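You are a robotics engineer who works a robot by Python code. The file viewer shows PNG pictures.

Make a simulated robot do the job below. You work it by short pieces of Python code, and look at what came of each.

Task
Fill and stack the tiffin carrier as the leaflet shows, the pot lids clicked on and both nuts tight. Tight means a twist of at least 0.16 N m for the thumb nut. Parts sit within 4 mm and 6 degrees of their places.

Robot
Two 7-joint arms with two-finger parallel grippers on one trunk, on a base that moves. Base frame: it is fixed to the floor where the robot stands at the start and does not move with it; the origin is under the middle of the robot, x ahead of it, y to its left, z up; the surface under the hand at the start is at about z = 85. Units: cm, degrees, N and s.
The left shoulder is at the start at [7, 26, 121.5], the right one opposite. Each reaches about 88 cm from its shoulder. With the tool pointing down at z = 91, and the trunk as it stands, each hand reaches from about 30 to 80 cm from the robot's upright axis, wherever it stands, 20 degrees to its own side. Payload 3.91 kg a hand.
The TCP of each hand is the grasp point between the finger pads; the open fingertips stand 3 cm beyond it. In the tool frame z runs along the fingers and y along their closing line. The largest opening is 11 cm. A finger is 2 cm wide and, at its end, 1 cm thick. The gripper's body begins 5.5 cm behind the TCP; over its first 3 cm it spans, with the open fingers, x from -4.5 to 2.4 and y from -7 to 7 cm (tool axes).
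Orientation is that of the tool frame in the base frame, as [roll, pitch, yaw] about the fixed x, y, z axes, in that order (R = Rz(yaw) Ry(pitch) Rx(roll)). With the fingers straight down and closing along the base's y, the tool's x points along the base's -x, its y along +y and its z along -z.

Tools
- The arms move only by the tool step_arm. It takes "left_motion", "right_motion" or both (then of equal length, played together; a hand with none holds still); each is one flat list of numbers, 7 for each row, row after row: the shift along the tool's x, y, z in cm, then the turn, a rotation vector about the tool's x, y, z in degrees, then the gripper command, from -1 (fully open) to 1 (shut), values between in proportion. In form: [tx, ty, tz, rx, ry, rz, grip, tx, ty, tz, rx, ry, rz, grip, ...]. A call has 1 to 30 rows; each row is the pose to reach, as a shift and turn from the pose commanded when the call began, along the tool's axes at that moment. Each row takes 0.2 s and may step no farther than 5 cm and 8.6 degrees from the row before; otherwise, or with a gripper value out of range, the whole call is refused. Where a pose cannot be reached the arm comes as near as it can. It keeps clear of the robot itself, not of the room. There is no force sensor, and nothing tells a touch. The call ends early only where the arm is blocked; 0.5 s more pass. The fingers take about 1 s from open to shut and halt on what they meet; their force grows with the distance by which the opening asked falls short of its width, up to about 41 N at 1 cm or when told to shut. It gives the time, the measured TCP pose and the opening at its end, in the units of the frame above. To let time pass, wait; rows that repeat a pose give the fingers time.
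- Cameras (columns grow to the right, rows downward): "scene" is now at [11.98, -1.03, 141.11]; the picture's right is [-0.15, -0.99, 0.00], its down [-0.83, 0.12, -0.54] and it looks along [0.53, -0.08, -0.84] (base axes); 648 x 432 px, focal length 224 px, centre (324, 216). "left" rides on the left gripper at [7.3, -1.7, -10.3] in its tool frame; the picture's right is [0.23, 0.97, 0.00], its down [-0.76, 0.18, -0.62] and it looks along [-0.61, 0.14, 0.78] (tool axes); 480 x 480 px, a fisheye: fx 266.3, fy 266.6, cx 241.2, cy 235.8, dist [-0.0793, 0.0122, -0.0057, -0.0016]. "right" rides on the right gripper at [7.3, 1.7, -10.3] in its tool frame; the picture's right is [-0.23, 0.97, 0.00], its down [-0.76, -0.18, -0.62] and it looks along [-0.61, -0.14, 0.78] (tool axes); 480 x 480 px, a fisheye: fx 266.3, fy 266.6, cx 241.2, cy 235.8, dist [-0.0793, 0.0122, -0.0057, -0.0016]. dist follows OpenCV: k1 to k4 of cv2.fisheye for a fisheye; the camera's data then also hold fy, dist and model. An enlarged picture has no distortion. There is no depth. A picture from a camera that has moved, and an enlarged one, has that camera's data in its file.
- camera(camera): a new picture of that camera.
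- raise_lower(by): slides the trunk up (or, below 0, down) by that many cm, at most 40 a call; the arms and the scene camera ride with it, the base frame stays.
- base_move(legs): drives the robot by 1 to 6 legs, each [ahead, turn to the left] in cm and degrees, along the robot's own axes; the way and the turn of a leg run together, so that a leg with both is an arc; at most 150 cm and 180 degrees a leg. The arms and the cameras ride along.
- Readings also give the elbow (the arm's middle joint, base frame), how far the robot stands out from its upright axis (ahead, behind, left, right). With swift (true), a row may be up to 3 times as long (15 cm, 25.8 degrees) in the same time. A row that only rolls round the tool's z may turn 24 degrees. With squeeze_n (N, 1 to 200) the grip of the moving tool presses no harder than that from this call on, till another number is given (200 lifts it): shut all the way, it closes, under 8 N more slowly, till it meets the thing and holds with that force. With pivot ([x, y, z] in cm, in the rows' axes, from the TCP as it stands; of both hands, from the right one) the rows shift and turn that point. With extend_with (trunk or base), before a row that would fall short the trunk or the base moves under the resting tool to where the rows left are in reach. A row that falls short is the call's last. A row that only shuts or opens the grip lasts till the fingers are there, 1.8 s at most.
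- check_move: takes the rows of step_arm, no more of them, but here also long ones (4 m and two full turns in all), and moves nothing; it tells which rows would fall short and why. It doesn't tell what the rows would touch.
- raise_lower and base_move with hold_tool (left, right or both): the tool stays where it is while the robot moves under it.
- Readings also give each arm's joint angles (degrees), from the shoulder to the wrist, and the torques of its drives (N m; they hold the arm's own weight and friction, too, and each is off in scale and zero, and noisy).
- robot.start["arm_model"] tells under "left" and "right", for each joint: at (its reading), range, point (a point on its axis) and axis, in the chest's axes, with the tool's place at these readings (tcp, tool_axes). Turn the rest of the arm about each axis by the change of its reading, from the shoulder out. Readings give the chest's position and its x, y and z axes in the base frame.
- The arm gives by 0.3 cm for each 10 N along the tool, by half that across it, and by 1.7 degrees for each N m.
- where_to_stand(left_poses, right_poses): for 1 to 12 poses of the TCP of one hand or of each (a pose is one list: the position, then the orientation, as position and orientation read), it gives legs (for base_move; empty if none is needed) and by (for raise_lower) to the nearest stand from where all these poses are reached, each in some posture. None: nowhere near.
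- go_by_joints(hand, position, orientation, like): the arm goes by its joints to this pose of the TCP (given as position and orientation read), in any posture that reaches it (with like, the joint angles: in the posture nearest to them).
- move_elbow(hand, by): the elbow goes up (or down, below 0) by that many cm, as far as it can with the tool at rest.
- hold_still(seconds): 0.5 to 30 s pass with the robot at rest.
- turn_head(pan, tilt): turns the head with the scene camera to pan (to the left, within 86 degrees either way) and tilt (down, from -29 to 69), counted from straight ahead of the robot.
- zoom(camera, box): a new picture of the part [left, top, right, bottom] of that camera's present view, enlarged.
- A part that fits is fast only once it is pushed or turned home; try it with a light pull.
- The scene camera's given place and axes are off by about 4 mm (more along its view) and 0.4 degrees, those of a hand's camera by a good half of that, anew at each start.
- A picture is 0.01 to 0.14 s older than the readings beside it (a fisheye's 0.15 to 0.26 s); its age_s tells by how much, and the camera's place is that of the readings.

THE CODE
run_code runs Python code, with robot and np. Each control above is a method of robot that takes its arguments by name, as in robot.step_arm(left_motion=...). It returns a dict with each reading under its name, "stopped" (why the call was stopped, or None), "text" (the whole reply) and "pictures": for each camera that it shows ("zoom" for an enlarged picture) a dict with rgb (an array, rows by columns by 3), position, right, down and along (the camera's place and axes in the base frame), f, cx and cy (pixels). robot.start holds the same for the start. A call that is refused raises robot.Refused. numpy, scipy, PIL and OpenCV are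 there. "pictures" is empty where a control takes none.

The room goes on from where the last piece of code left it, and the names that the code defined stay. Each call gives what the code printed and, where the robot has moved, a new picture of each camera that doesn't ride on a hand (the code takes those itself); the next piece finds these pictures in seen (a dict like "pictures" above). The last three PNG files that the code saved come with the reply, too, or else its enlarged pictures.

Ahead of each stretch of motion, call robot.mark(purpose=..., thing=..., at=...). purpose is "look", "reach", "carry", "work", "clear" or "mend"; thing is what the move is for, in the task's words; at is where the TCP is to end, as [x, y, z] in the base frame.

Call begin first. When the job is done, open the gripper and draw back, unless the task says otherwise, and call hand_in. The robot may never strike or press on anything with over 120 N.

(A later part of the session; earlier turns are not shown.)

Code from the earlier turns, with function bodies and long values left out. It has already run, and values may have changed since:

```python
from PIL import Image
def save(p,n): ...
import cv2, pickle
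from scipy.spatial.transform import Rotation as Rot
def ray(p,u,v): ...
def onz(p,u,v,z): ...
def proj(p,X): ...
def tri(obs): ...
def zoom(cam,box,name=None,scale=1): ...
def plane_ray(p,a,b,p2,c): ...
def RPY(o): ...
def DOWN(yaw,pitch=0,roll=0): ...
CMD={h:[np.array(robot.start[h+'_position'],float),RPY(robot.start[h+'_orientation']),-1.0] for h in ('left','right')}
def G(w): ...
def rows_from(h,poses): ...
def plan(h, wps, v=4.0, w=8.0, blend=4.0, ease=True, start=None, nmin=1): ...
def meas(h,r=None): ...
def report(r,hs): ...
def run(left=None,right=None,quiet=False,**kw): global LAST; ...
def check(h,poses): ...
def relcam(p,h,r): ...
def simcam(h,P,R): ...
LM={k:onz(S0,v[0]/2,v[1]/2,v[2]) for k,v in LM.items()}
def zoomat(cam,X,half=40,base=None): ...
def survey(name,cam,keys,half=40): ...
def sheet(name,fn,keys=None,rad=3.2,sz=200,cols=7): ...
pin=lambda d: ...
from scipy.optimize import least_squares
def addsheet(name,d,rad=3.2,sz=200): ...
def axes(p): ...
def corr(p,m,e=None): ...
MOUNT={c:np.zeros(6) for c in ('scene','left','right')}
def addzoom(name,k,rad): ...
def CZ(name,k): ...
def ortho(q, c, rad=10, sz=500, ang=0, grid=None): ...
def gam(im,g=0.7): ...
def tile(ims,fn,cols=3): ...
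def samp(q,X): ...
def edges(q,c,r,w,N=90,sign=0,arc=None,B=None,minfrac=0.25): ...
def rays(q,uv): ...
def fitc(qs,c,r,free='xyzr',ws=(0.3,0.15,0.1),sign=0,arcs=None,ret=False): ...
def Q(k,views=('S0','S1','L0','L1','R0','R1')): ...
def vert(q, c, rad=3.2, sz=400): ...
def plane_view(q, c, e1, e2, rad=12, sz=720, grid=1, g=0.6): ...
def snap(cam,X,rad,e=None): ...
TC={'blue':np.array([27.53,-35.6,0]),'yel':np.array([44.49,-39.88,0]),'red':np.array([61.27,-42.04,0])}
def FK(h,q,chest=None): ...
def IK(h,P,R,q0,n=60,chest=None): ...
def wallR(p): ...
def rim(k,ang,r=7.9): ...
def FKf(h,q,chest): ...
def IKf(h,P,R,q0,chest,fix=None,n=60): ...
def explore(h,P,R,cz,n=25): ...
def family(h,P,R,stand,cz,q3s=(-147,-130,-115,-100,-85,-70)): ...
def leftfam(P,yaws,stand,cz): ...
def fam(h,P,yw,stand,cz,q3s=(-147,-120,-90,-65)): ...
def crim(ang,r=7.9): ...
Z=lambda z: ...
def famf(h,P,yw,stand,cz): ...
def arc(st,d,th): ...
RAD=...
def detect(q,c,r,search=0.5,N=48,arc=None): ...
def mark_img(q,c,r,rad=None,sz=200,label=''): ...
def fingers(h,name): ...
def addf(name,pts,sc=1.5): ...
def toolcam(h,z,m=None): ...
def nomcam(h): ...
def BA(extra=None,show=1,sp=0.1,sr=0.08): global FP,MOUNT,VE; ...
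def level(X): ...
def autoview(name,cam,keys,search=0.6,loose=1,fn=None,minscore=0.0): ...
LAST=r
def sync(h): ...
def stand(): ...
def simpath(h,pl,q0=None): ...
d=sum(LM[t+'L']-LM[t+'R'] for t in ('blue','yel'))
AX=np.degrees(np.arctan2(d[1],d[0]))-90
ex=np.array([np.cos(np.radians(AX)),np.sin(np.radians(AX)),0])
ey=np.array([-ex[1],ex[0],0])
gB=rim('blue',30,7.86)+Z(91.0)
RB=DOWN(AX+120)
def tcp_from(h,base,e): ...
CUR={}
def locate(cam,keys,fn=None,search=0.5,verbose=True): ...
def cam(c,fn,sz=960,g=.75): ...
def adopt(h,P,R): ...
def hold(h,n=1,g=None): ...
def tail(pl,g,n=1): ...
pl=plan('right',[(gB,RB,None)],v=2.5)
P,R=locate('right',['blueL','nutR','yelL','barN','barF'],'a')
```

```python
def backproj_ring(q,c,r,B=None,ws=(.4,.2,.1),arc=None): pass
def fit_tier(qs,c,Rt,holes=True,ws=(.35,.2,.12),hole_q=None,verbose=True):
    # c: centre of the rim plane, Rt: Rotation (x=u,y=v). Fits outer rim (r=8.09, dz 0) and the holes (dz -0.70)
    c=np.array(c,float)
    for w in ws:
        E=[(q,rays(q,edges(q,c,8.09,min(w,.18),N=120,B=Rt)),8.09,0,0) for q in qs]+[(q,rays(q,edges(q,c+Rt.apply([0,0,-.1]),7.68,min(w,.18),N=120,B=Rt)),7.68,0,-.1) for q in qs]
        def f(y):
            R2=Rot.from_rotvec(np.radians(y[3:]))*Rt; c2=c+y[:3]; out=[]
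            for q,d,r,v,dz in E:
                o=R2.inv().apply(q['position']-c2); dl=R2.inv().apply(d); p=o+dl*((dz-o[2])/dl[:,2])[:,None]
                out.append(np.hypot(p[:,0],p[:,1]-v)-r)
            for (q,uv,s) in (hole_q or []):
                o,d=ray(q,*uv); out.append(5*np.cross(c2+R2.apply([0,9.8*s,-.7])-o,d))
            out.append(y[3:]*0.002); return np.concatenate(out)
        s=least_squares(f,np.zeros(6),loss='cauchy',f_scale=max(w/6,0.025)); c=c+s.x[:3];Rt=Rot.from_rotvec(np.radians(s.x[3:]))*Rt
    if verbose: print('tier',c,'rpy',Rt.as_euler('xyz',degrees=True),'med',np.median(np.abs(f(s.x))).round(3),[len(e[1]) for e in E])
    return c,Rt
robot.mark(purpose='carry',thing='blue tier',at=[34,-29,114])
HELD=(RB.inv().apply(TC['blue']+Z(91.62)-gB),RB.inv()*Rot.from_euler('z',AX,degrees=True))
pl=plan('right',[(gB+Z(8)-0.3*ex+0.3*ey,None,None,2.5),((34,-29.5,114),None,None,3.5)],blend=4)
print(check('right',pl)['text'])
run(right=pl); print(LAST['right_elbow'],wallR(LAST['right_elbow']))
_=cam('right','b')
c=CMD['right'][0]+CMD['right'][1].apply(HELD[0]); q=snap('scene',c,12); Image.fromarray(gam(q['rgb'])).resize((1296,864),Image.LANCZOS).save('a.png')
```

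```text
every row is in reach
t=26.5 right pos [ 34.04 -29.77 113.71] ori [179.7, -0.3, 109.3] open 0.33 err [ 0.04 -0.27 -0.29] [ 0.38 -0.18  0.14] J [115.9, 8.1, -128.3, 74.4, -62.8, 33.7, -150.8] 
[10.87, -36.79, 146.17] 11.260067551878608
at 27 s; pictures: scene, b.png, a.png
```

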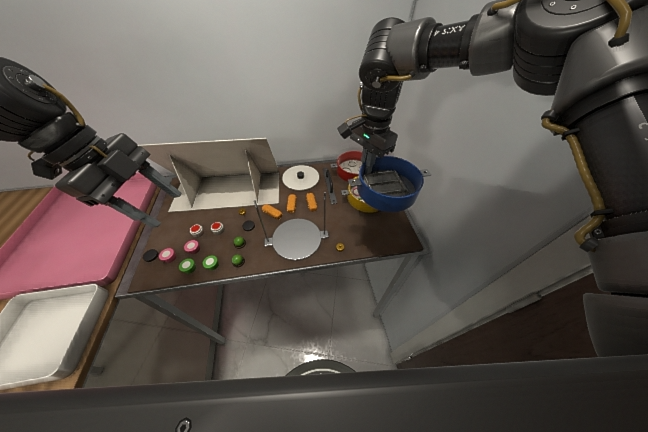

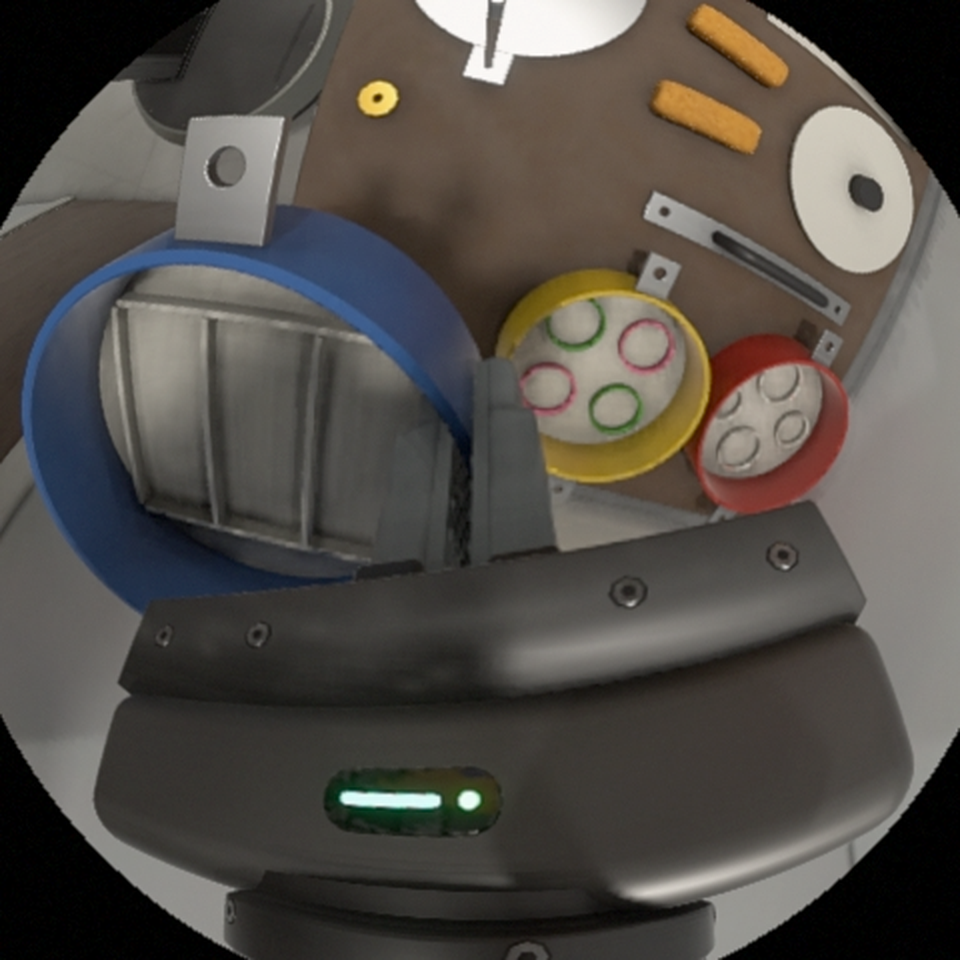

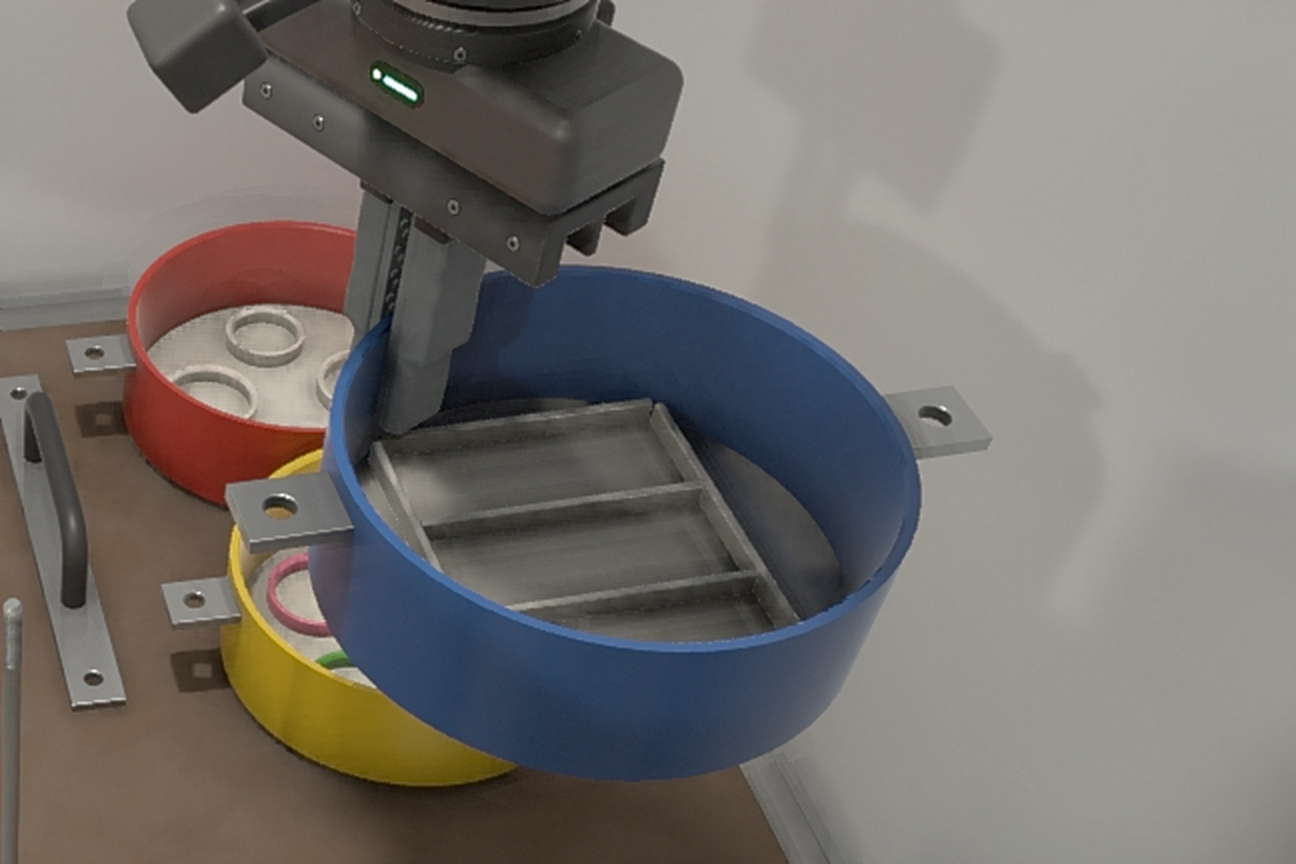

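```python
BC=(LM['rodLt']+LM['rodRt'])/2*[1,1,0]
A_=stand()
def tiltf(yaw,t,toward): # fingers lean by t degrees toward the azimuth 'toward'
    a=np.radians(toward); return Rot.from_rotvec(np.radians(t)*np.array([np.sin(a),-np.cos(a),0]))*DOWN(yaw)
print(tiltf(0,20,0).apply([0,0,1]))
for d,th in ((14,7),(16,9),(16,12),(18,8),(18,12)):
  st=arc(A_,d,th)
  for cz in (131.5,):
    o=[]
    for n,h,P,yw in (('yelF','right',rim('yel',35)+Z(91),AX+125),('yelFup','right',rim('yel',35)+Z(100),AX+125),('redN','right',rim('red',150)+Z(91),AX+60),('redNup','right',rim('red',150)+Z(100),AX+60),('cover15','right',np.array([65.2,-17.9,90.3]),tiltf(AX+180,15,0)),('bar','right',np.array([57,-28,92]),AX+180),('topF','right',crim(30)+Z(114),AX+120),('topN','right',crim(150)+Z(114),AX+60),('nutR','right',np.array([26.2,-20.2,89.6]),AX+90),
       ('g1','left',np.array([35.8,27.5,90]),AX+90),('Lcar','left',BC-3*ey+Z(97),AX+90),('LcarUp','left',BC-3*ey+Z(113),AX+90),('rodL','left',np.array([37,2.1,110]),AX+90),('nutL','left',np.array([53.5,8.8,89.6]),AX+180)):
        o.append(f"{n}:{famf(h,P,yw,st,cz)}")
    print(d,th,np.round(st,1),cz,' '.join(o))
```

```text
[ 0.34 -0.   -0.94]
14 7 [ -7.1  -0.2 -10.3] 131.5 yelF:(13.2,10.8,5) yelFup:(12.0,9.2,3) redN:2 redNup:4 cover15:- bar:1 topF:4 topN:4 nutR:(19.4,8.3,4) g1:5 Lcar:3 LcarUp:4 rodL:4 nutL:5
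16 9 [-5.1 -0.4 -8.3] 131.5 yelF:(11.5,8.2,3) yelFup:(10.4,5.8,4) redN:(14.1,12.2,6) redNup:(12.8,9.9,4) cover15:1 bar:6 topF:4 topN:4 nutR:(20.3,9.0,4) g1:5 Lcar:3 LcarUp:3 rodL:4 nutL:5
16 12 [-5.1  0.  -5.3] 131.5 yelF:(11.0,6.5,4) yelFup:(9.8,5.0,4) redN:(13.5,10.6,6) redNup:(12.2,8.7,4) cover15:6 bar:5 topF:4 topN:4 nutR:(20.4,9.4,4) g1:5 Lcar:3 LcarUp:3 rodL:4 nutL:5
18 8 [-3.2 -1.  -9.3] 131.5 yelF:(10.7,5.9,4) yelFup:(9.7,4.4,4) redN:(12.9,9.8,6) redNup:(11.8,8.0,4) cover15:4 bar:5 topF:4 topN:3 nutR:(21.2,12.0,3) g1:5 Lcar:3 LcarUp:4 rodL:4 nutL:5
18 12 [-3.1 -0.4 -5.3] 131.5 yelF:(10.0,4.5,5) yelFup:(8.8,3.5,4) redN:(12.2,8.0,5) redNup:(10.9,6.6,4) cover15:7 bar:5 topF:4 topN:4 nutR:(21.5,12.7,3) g1:5 Lcar:2 LcarUp:2 rodL:4 nutL:5
at 27 s; pictures: none, as the robot has not moved
```

```python
B_=arc(A_,14,7)
def xfer(P,R,s0,s1):
    R0_=Rot.from_euler('z',s0[2],degrees=True);R1_=Rot.from_euler('z',s1[2],degrees=True);T=R1_*R0_.inv()
    return T.apply(P-[s0[0],s0[1],0])+[s1[0],s1[1],0],T*R
Pt,Rt=xfer(crim(30,7.86)+Z(114.3),RB,B_,A_); print(Pt,Rt.as_euler('xyz',degrees=True))
pl=plan('right',[(Pt,Rt,None)],v=3.5); t=check('right',pl)['text'];print(t)
robot.mark(purpose='carry',thing='blue tier',at=(crim(30,7.86)+Z(114.3)).round(1).tolist())
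run(right=pl)
s0=stand(); r=robot.base_move(legs=[[14,7]]);LAST=r; s1=stand(); print(s0,s1,r['stopped'])
for h in CMD: CMD[h][0],CMD[h][1]=xfer(CMD[h][0],CMD[h][1],s0,s1)
report(r,['left','right'])
_=cam('right','b');_=cam('left','c')
c=CMD['right'][0]+CMD['right'][1].apply(HELD[0]); q=snap('scene',c-Z(3),13); Image.fromarray(gam(q['rgb'])).resize((1296,864),Image.LANCZOS).save('a.png')
```

```text
[ 28.07  -7.48 114.3 ] [180.     0.   102.16]
every row is in reach
t=28.6 right pos [ 28.02  -7.51 114.21] ori [179.8, -0.2, 102.2] open 0.33 err [-0.05 -0.03 -0.09] [ 0.24 -0.15  0.04] J [115.7, -7.9, -110.7, 85.5, -67.4, 27.2, -115.3] 
(-20.74, 3.15, np.float64(-17.313351038041812)) (-7.12, -0.3, np.float64(-10.427837086021851)) None
t=30.6 left pos [ 39.54  20.77 121.98] ori [174.1, 21.2, 63.4] open 5.99 err [ 0.08 -0.03  0.04] [ 0.09 -0.04  0.01] J [127.6, 59.0, -107.9, 124.6, -68.8, 32.2, 58.2] 
t=30.6 right pos [ 42.59  -5.08 114.35] ori [179.8, -0.1, 109.1] open 0.3 err [-0.03 -0.08  0.05] [ 0.16 -0.16  0.05] J [115.7, -7.8, -110.7, 85.5, -67.4, 27.2, -115.4]
at 31 s; pictures: scene, b.png, c.png, a.png
```

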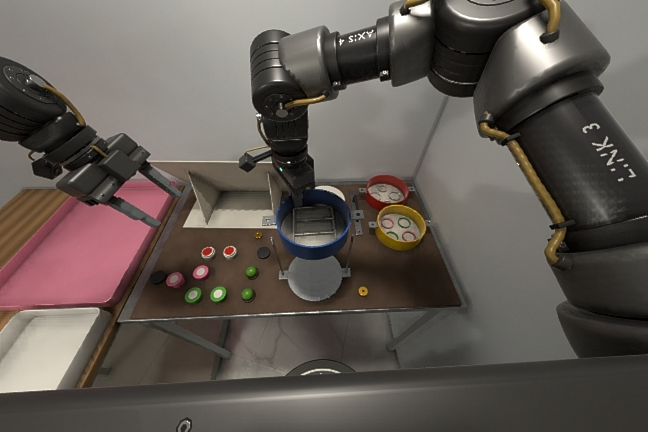

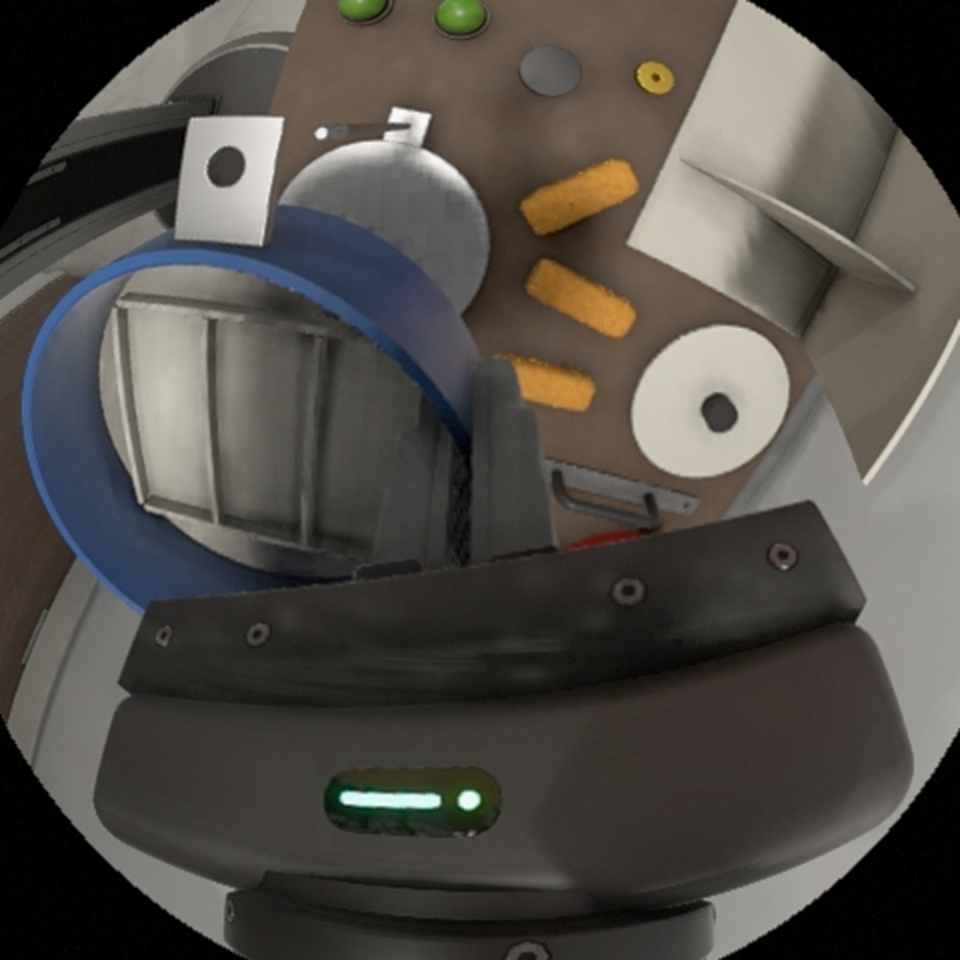

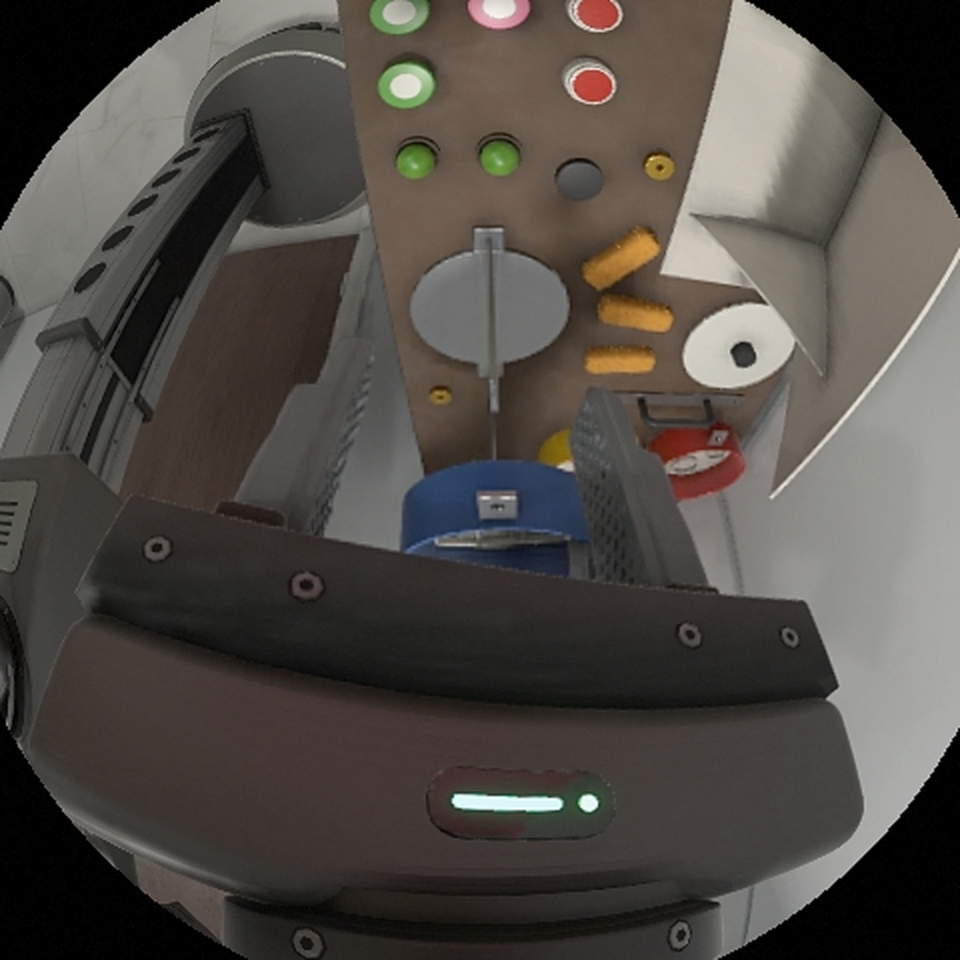

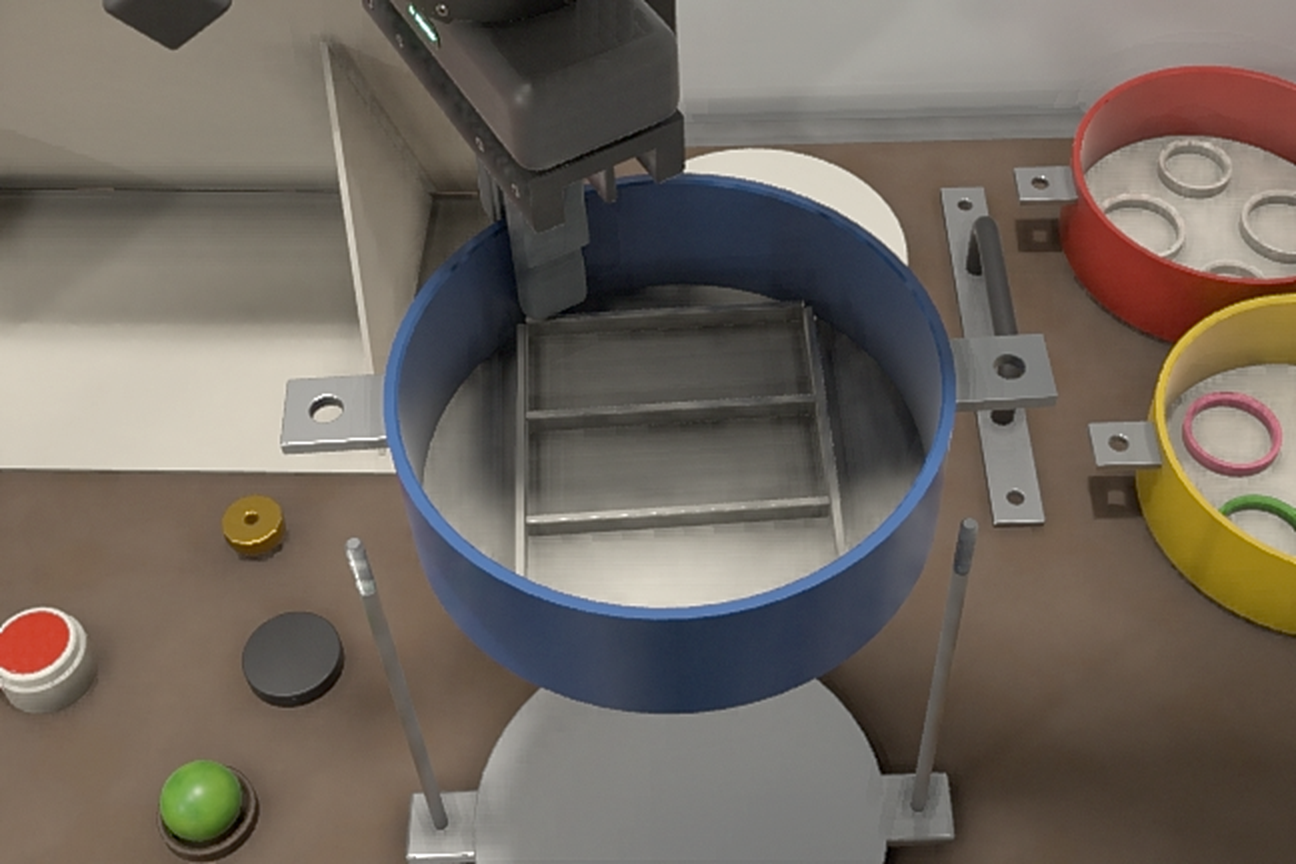

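```python
_detect=detect
def detect(q,c,r,search=0.5,N=48,arc=None):
    x,s,info=_detect(q,c,r,search,N,arc)
    return x,s,(info if s>0.2 else (0,1))
locate('scene',['rodLt','rodRt','g1','g2','p2','pot1','pot2','lid2','nutL','nutR','yelL','barN'])
Pt,Rt=locate('right',['rodLt','lid2','nutL','knob','barF'],'b')
locate('left',['g2','pot2','lid2','nutL','nutR','knob'])
def look(cam,X,rad): return snap(cam,X,rad,CUR.get(cam))
def ear_fit(q,c,Rt,s,search):
    # find a hole on the (nearly level) ear
    X=c+Rt.apply([0,9.8*s,-.7]); x,sc,info=detect(q,X,.5 if q['f']/np.linalg.norm(X-q['position'])>60 else .47,search); return x,sc,info
def measure_tier(h,search=1.2,fn='a',cams=('scene','right'),P=None,R=None):
    P=CMD[h][0] if P is None else P;R=CMD[h][1] if R is None else R
    c=P+R.apply(HELD[0]);Rt=R*HELD[1]; hq=[];ims=[]
    for cm in cams:
        for s in (1,-1):
            if cm!='scene' and s==-1: continue
            X=c+Rt.apply([0,9.8*s,-.7]);q=look(cm,X,1.6);x,sc,info=ear_fit(q,c,Rt,s,search); print(cm,s,x,sc,info)
            ims.append(mark_img(q,x,.5,1.6,300,cm))
            if info[0]>50: hq.append((q,proj(q,x),s))
    qs=[look('scene',c,10)]
    if h in cams:
        for a in (60,110,160,200):
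            qs.append(look(h,c+Rt.apply([7.9*np.cos(np.radians(a)),7.9*np.sin(np.radians(a)),0]),4))
    def f(y):
        R2=Rot.from_rotvec(np.radians(y[3:]))*Rt;return np.concatenate([np.cross(c+y[:3]+R2.apply([0,9.8*s,-.7])-ray(q,*uv)[0],ray(q,*uv)[1]) for q,uv,s in hq]+[y[3:5]*.05,y[:3]*.01])
    y=least_squares(f,np.zeros(6)).x;c=c+y[:3];Rt=Rot.from_rotvec(np.radians(y[3:]))*Rt; print('holes only',c,Rt.as_euler('xyz',degrees=True))
    c,Rt=fit_tier(qs,c,Rt,hole_q=hq)
    for q,uv,s in hq: o,d=ray(q,*uv);print(' hole res',np.linalg.norm(np.cross(c+Rt.apply([0,9.8*s,-.7])-o,d)).round(3),end='')
    print()
    for q in qs[:3]:
        im=gam(q['rgb']).copy()
        for a in np.linspace(0,2*np.pi,90):
            u,v=proj(q,c+Rt.apply([8.09*np.cos(a),8.09*np.sin(a),0]))
            if abs(u)<3000 and abs(v)<3000: cv2.circle(im,(int(u),int(v)),1,(0,255,255),-1)
        ims.append(im)
    if fn: tile(ims,fn,3)
    for s,k in ((1,'rodLt'),(-1,'rodRt')): d=c+Rt.apply([0,9.8*s,-.7])-LM[k];print(k,'hole-rod u,v,z',np.array([d@ex,d@ey,d[2]]))
    return c,Rt
c,Rt_=measure_tier('right')
```

```text
scene [ 0.02 -0.   -0.   -0.    0.    0.  ] {'rodLt': 0.0, 'rodRt': 0.01, 'g1': 0.0, 'g2': 0.0, 'p2': 0.01, 'pot1': 0.0, 'pot2': 0.0, 'lid2': 0.0, 'nutL': 0.01, 'nutR': 0.01, 'yelL': 0.01, 'barN': 0.01}
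right true tcp [ 42.8   -5.07 114.2 ] true-cmd [ 0.18 -0.07 -0.1 ] [ 0.2  -0.06 -0.04] {'rodLt': 0.01, 'lid2': 0.03, 'nutL': 0.01, 'knob': 0.0, 'barF': 0.01}
left true tcp [ 39.72  20.77 121.95] true-cmd [ 0.26 -0.03  0.01] [ 0.01 -0.1   0.11] {'g2': 0.02, 'pot2': 0.01, 'lid2': 0.03, 'nutL': 0.01, 'nutR': 0.04, 'knob': 0.03}
scene 1 [ 36.78   1.8  114.22] 1.07 (90, 0.02)
scene -1 [ 33.95 -17.59 114.22] 0.97 (75, 0.019)
right 1 [ 36.99   1.82 114.22] 1.78 (90, 0.007)
holes only [ 35.43  -7.87 114.85] [-0.49 -0.   -8.71]
tier [ 35.42  -7.89 114.84] rpy [-0.33 -0.46 -8.51] med 0.01 [104, 24, 40, 34, 28, 89, 28, 42, 33, 28]
 hole res 0.027 hole res 0.003 hole res 0.052
rodLt hole-rod u,v,z [-0.08 -0.46  6.83]
rodRt hole-rod u,v,z [ 0.69 -0.48  6.95]
at 31 s; pictures: b.png, a.png
```

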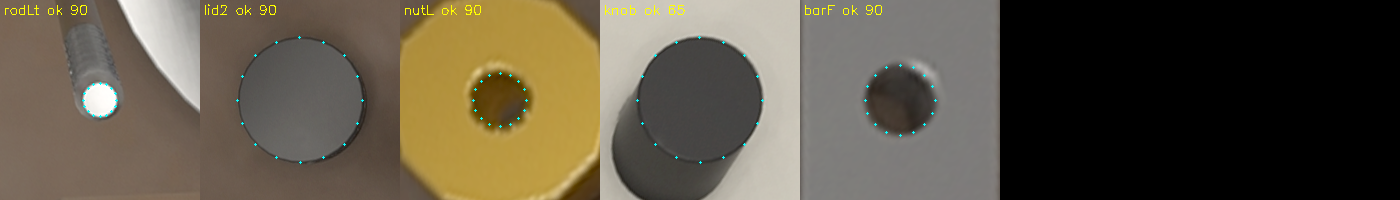

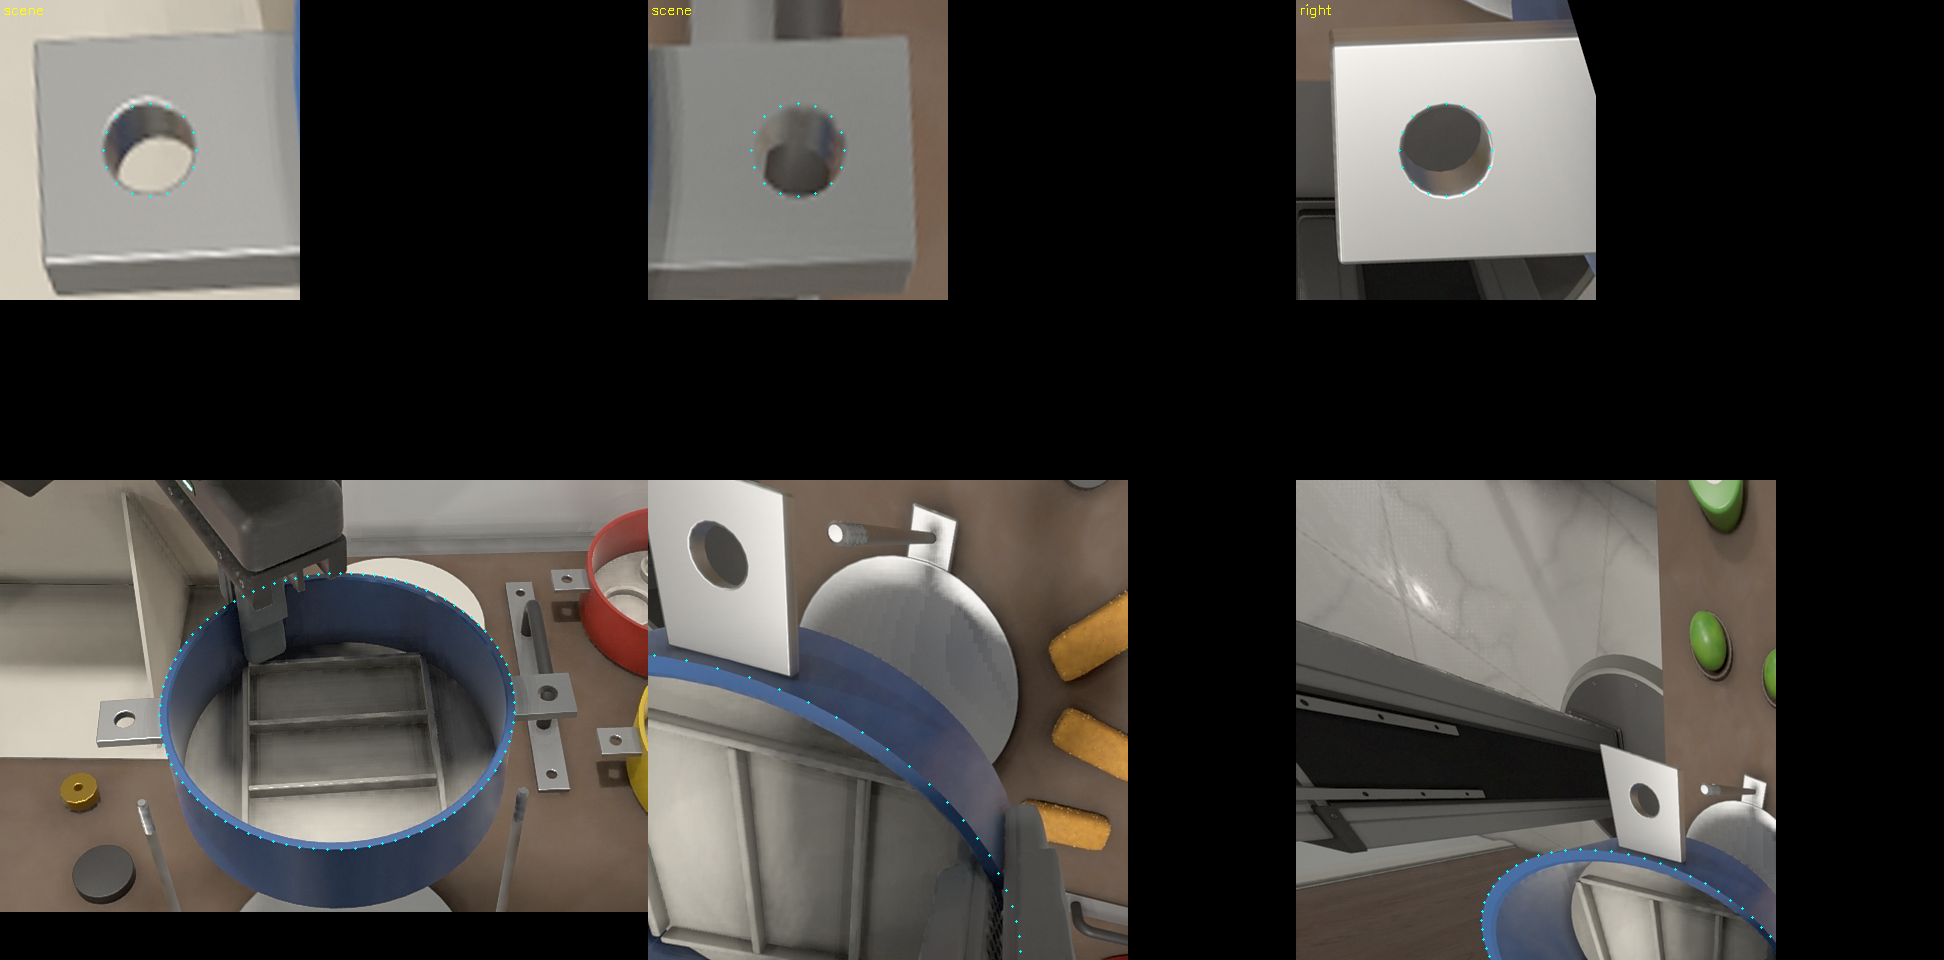

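```python
def rodframe():
    d=LM['rodLt']-LM['rodRt']; return (LM['rodLt']+LM['rodRt'])/2*[1,1,0],Rot.from_euler('z',np.degrees(np.arctan2(d[1],d[0]))-90,degrees=True)
def sethold(h,c,Rt):
    global HELD; HELD=(CMD[h][1].inv().apply(c-CMD[h][0]),CMD[h][1].inv()*Rt)
def tcp_for(c,Rt): R=Rt*HELD[1].inv(); return c-R.apply(HELD[0]),R
sethold('right',c,Rt_); BC,RC=rodframe()
P,R=tcp_for(BC+Z(109.2),RC); print(P,R.as_euler('xyz',degrees=True))
robot.mark(purpose='carry',thing='blue tier',at=P.round(1).tolist())
run(right=plan('right',[(P,R,None)],v=1.8))
locate('scene',['rodLt','rodRt','g2','pot2','nutR','yelL','barN'])
locate('right',['rodLt','lid2','nutL','knob','barF'],'b')
c,Rt_=measure_tier('right',.4)
```

```text
[ 42.52  -4.77 108.63] [-179.74   -0.51  106.8 ]
t=32.1 right pos [ 42.61  -4.84 108.72] ori [-179.9, -0.3, 106.8] open 0.3 err [ 0.09 -0.07  0.09] [-0.16 -0.21 -0.  ] J [109.5, -8.8, -113.1, 85.3, -65.1, 21.5, -112.4] 
scene [ 0.01 -0.04  0.04  0.    0.01  0.01] {'rodRt': 0.44, 'g2': 0.01, 'pot2': 0.01, 'nutR': 0.02, 'yelL': 0.02, 'barN': 0.01}
right true tcp [ 42.48  -4.65 108.62] true-cmd [-0.04  0.12 -0.  ] [-0.   -0.12  0.13] {'lid2': 0.06, 'nutL': 0.04, 'knob': 0.01}
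scene 1 [ 37.11   2.33 108.5 ] 1.4 (90, 0.013)
scene -1 [ 33.46 -16.96 108.5 ] 1.13 (90, 0.022)
right 1 [ 36.82   2.45 108.5 ] 1.75 (90, 0.004)
holes only [ 35.13  -7.25 109.42] [ -0.06   0.   -10.68]
tier [ 35.15  -7.19 109.41] rpy [  0.3   -0.12 -10.57] med 0.015 [92, 22, 42, 36, 26, 82, 24, 44, 36, 27]
 hole res 0.149 hole res 0.085 hole res 0.012
rodLt hole-rod u,v,z [-0.12  0.2   1.51]
rodRt hole-rod u,v,z [-0.06  0.17  1.41]
at 32 s; pictures: scene, b.png, a.png
```

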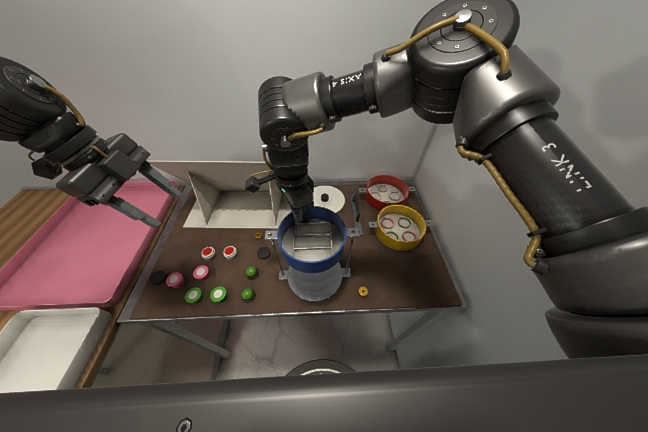

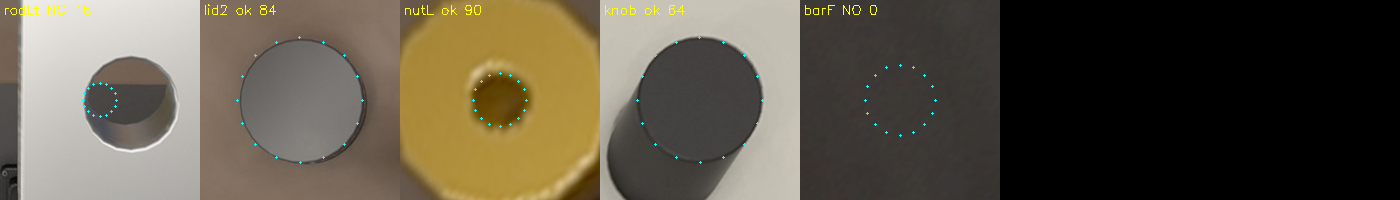

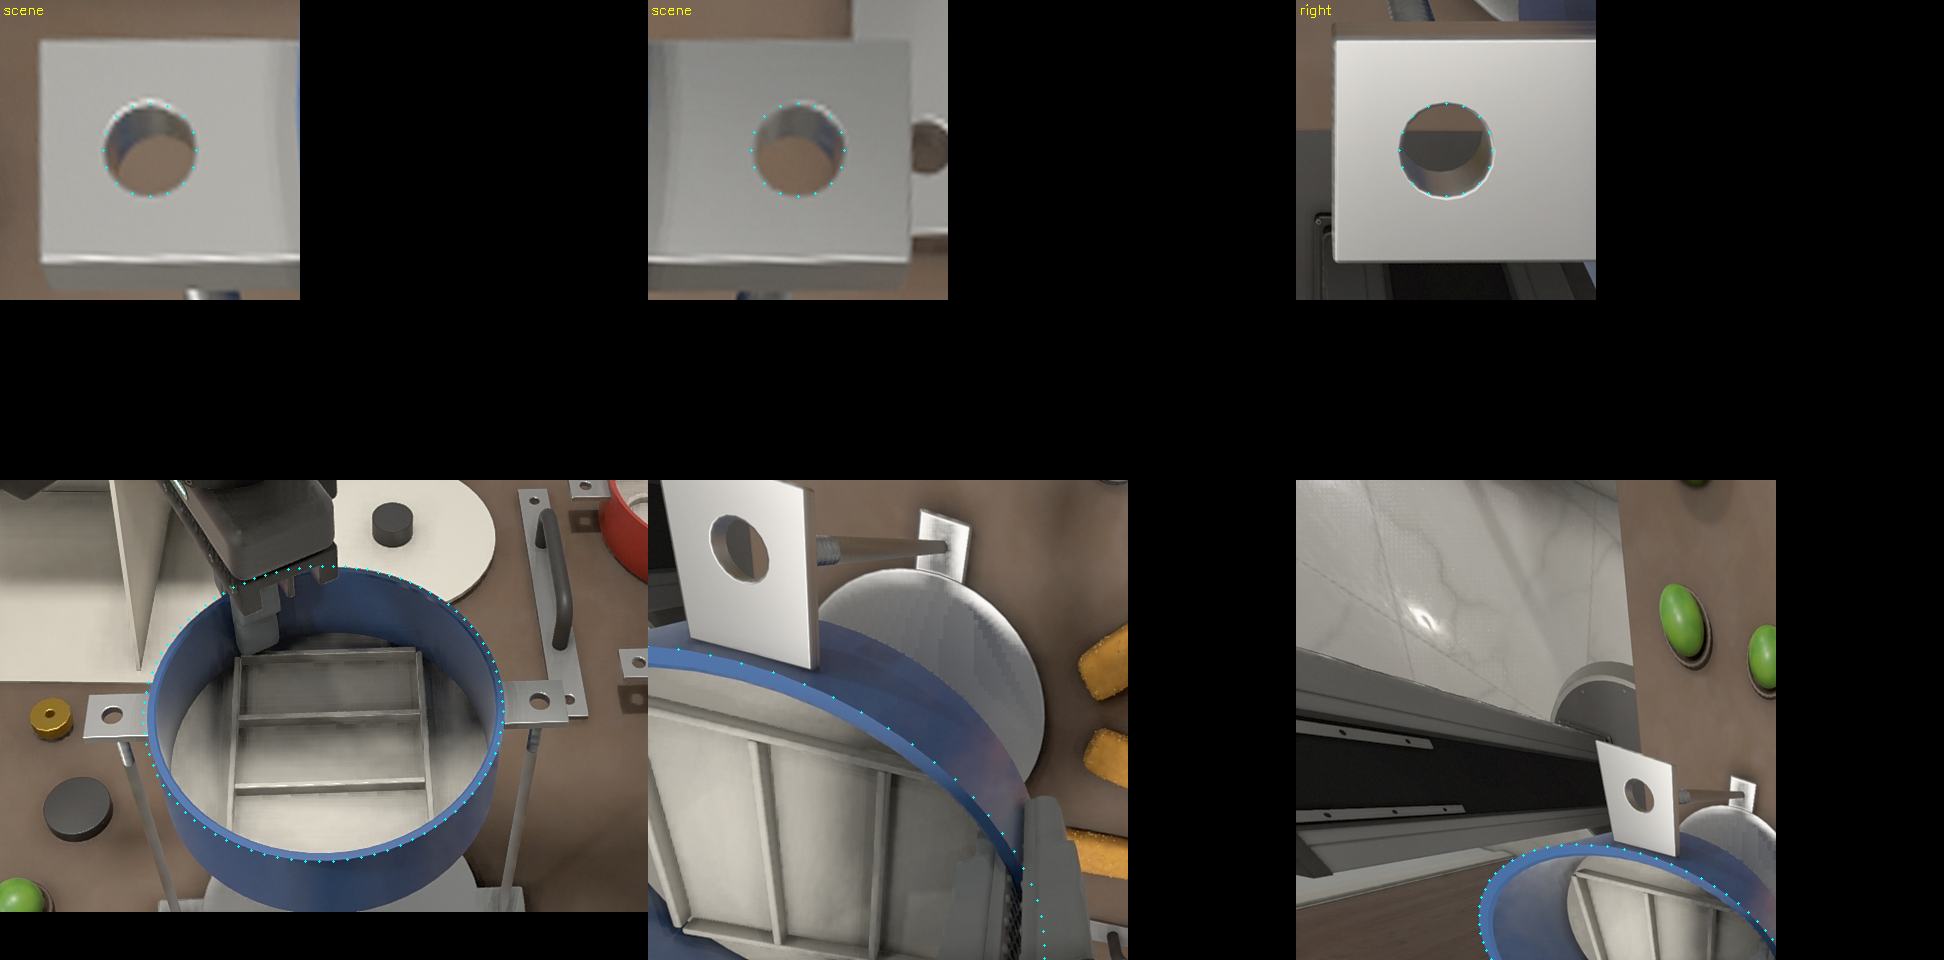

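```python
locate('scene',['g1','g2','pot2','pot1','nutR','yelL','barN','lid2'])
locate('left',['g2','pot2','lid2','nutL','nutR','knob','rodLt'])
c,Rt_=measure_tier('right',.4,cams=('scene','left'))
ql=look('left',LM['rodLt']+Z(.5),2.5);qs=look('scene',LM['rodLt']+Z(.5),3);qr=look('scene',LM['rodRt']+Z(.5),3)
tile([gam(q['rgb']) for q in (ql,qs,qr)],'b')
```

```text
scene [-0.01 -0.01  0.01 -0.01  0.   -0.  ] {'g1': 0.0, 'g2': 0.0, 'pot2': 0.01, 'pot1': 0.0, 'nutR': 0.0, 'yelL': 0.0, 'barN': 0.01, 'lid2': 0.0}
left true tcp [ 39.59  20.74 122.04] true-cmd [ 0.13 -0.05  0.1 ] [-0.02 -0.13  0.12] {'g2': 0.01, 'pot2': 0.01, 'lid2': 0.01, 'nutL': 0.02, 'nutR': 0.02, 'knob': 0.02, 'rodLt': 0.02}
scene 1 [ 37.09   2.35 108.5 ] 1.42 (90, 0.015)
scene -1 [ 33.45 -16.94 108.5 ] 1.1 (90, 0.023)
left 1 [ 36.88   1.97 108.5 ] 1.32 (90, 0.012)
holes only [ 35.18  -7.32 109.33] [  0.6   0.  -10.3]
tier [ 35.23  -7.29 109.24] rpy [ -0.05   0.01 -10.66] med 0.011 [111, 82]
 hole res 0.024 hole res 0.003 hole res 0.214
rodLt hole-rod u,v,z [-0.02  0.1   1.28]
rodRt hole-rod u,v,z [0.01 0.07 1.31]
at 32 s; pictures: a.png, b.png
```

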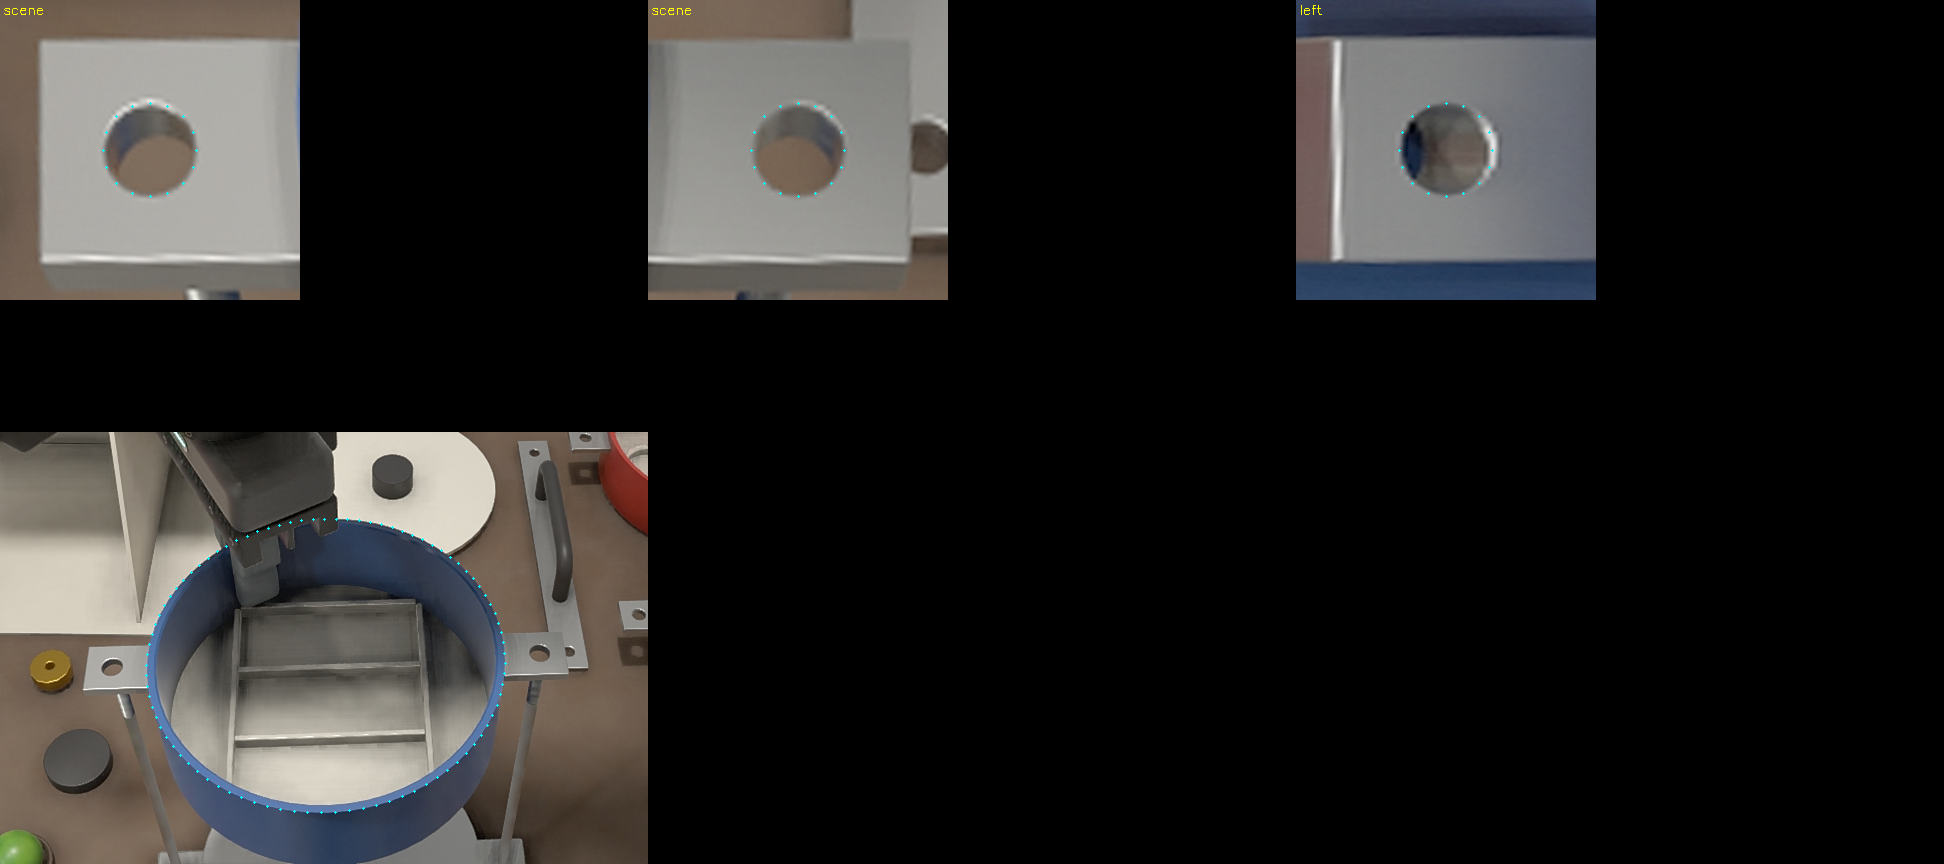

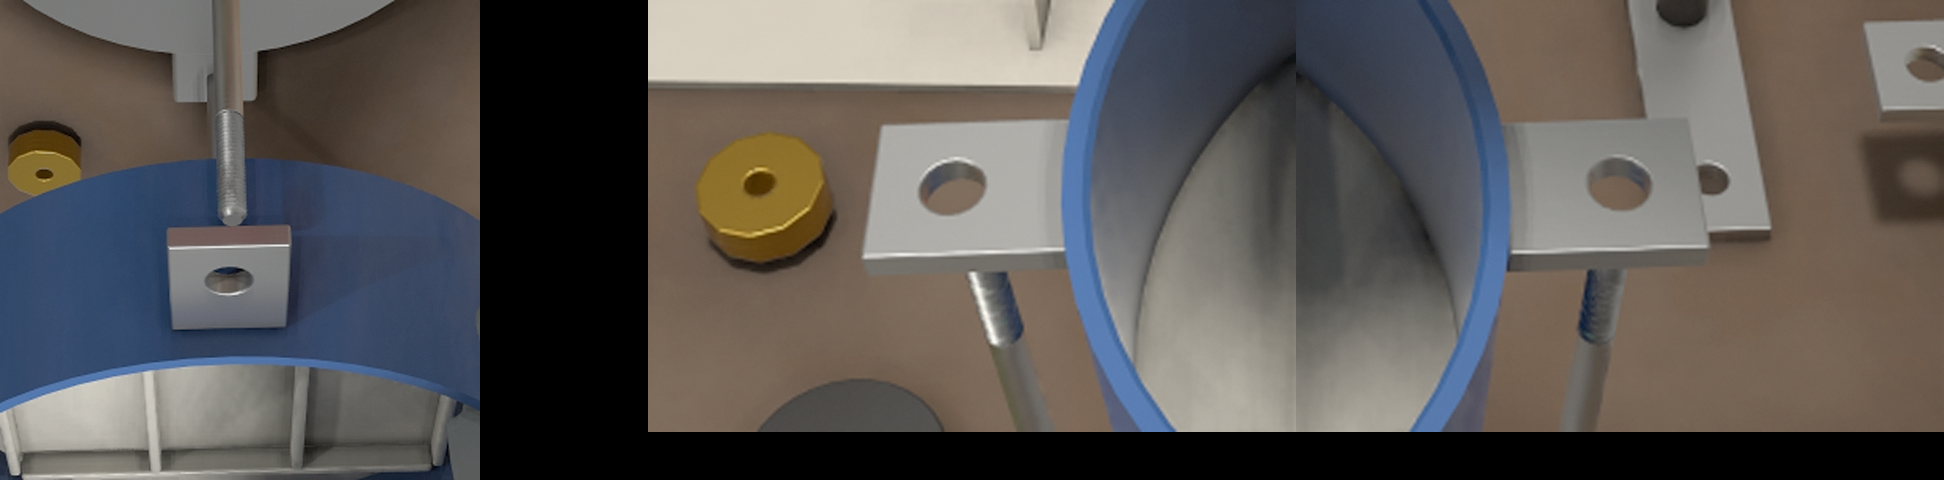

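```python
robot.mark(purpose='carry',thing='blue tier',at=(CMD['right'][0]-Z(17.1)).round(1).tolist())
P0=CMD['right'][0]+0.08*ex-0.08*ey
run(right=plan('right',[(P0-Z(.6),None,None,.6),(P0-Z(2.6),None,None,.7)],blend=0,ease=False))
def ears(z,fn='b'):
    tile([gam(q['rgb']) for q in (look('right',LM['rodLt']*[1,1,0]+Z(z),2.0),look('scene',LM['rodLt']*[1,1,0]+Z(z),3),look('scene',LM['rodRt']*[1,1,0]+Z(z),3))],fn)
CUR['right']=None;CUR['scene']=None
ears(106.3)
```

```text
t=33.3 right pos [ 42.68  -4.8  106.14] ori [-179.7, -0.6, 106.9] open 0.3 err [0.1  0.06 0.11] [0.07 0.07 0.1 ] J [106.8, -9.0, -114.6, 84.7, -63.7, 19.4, -112.7]
at 33 s; pictures: scene, b.png
```

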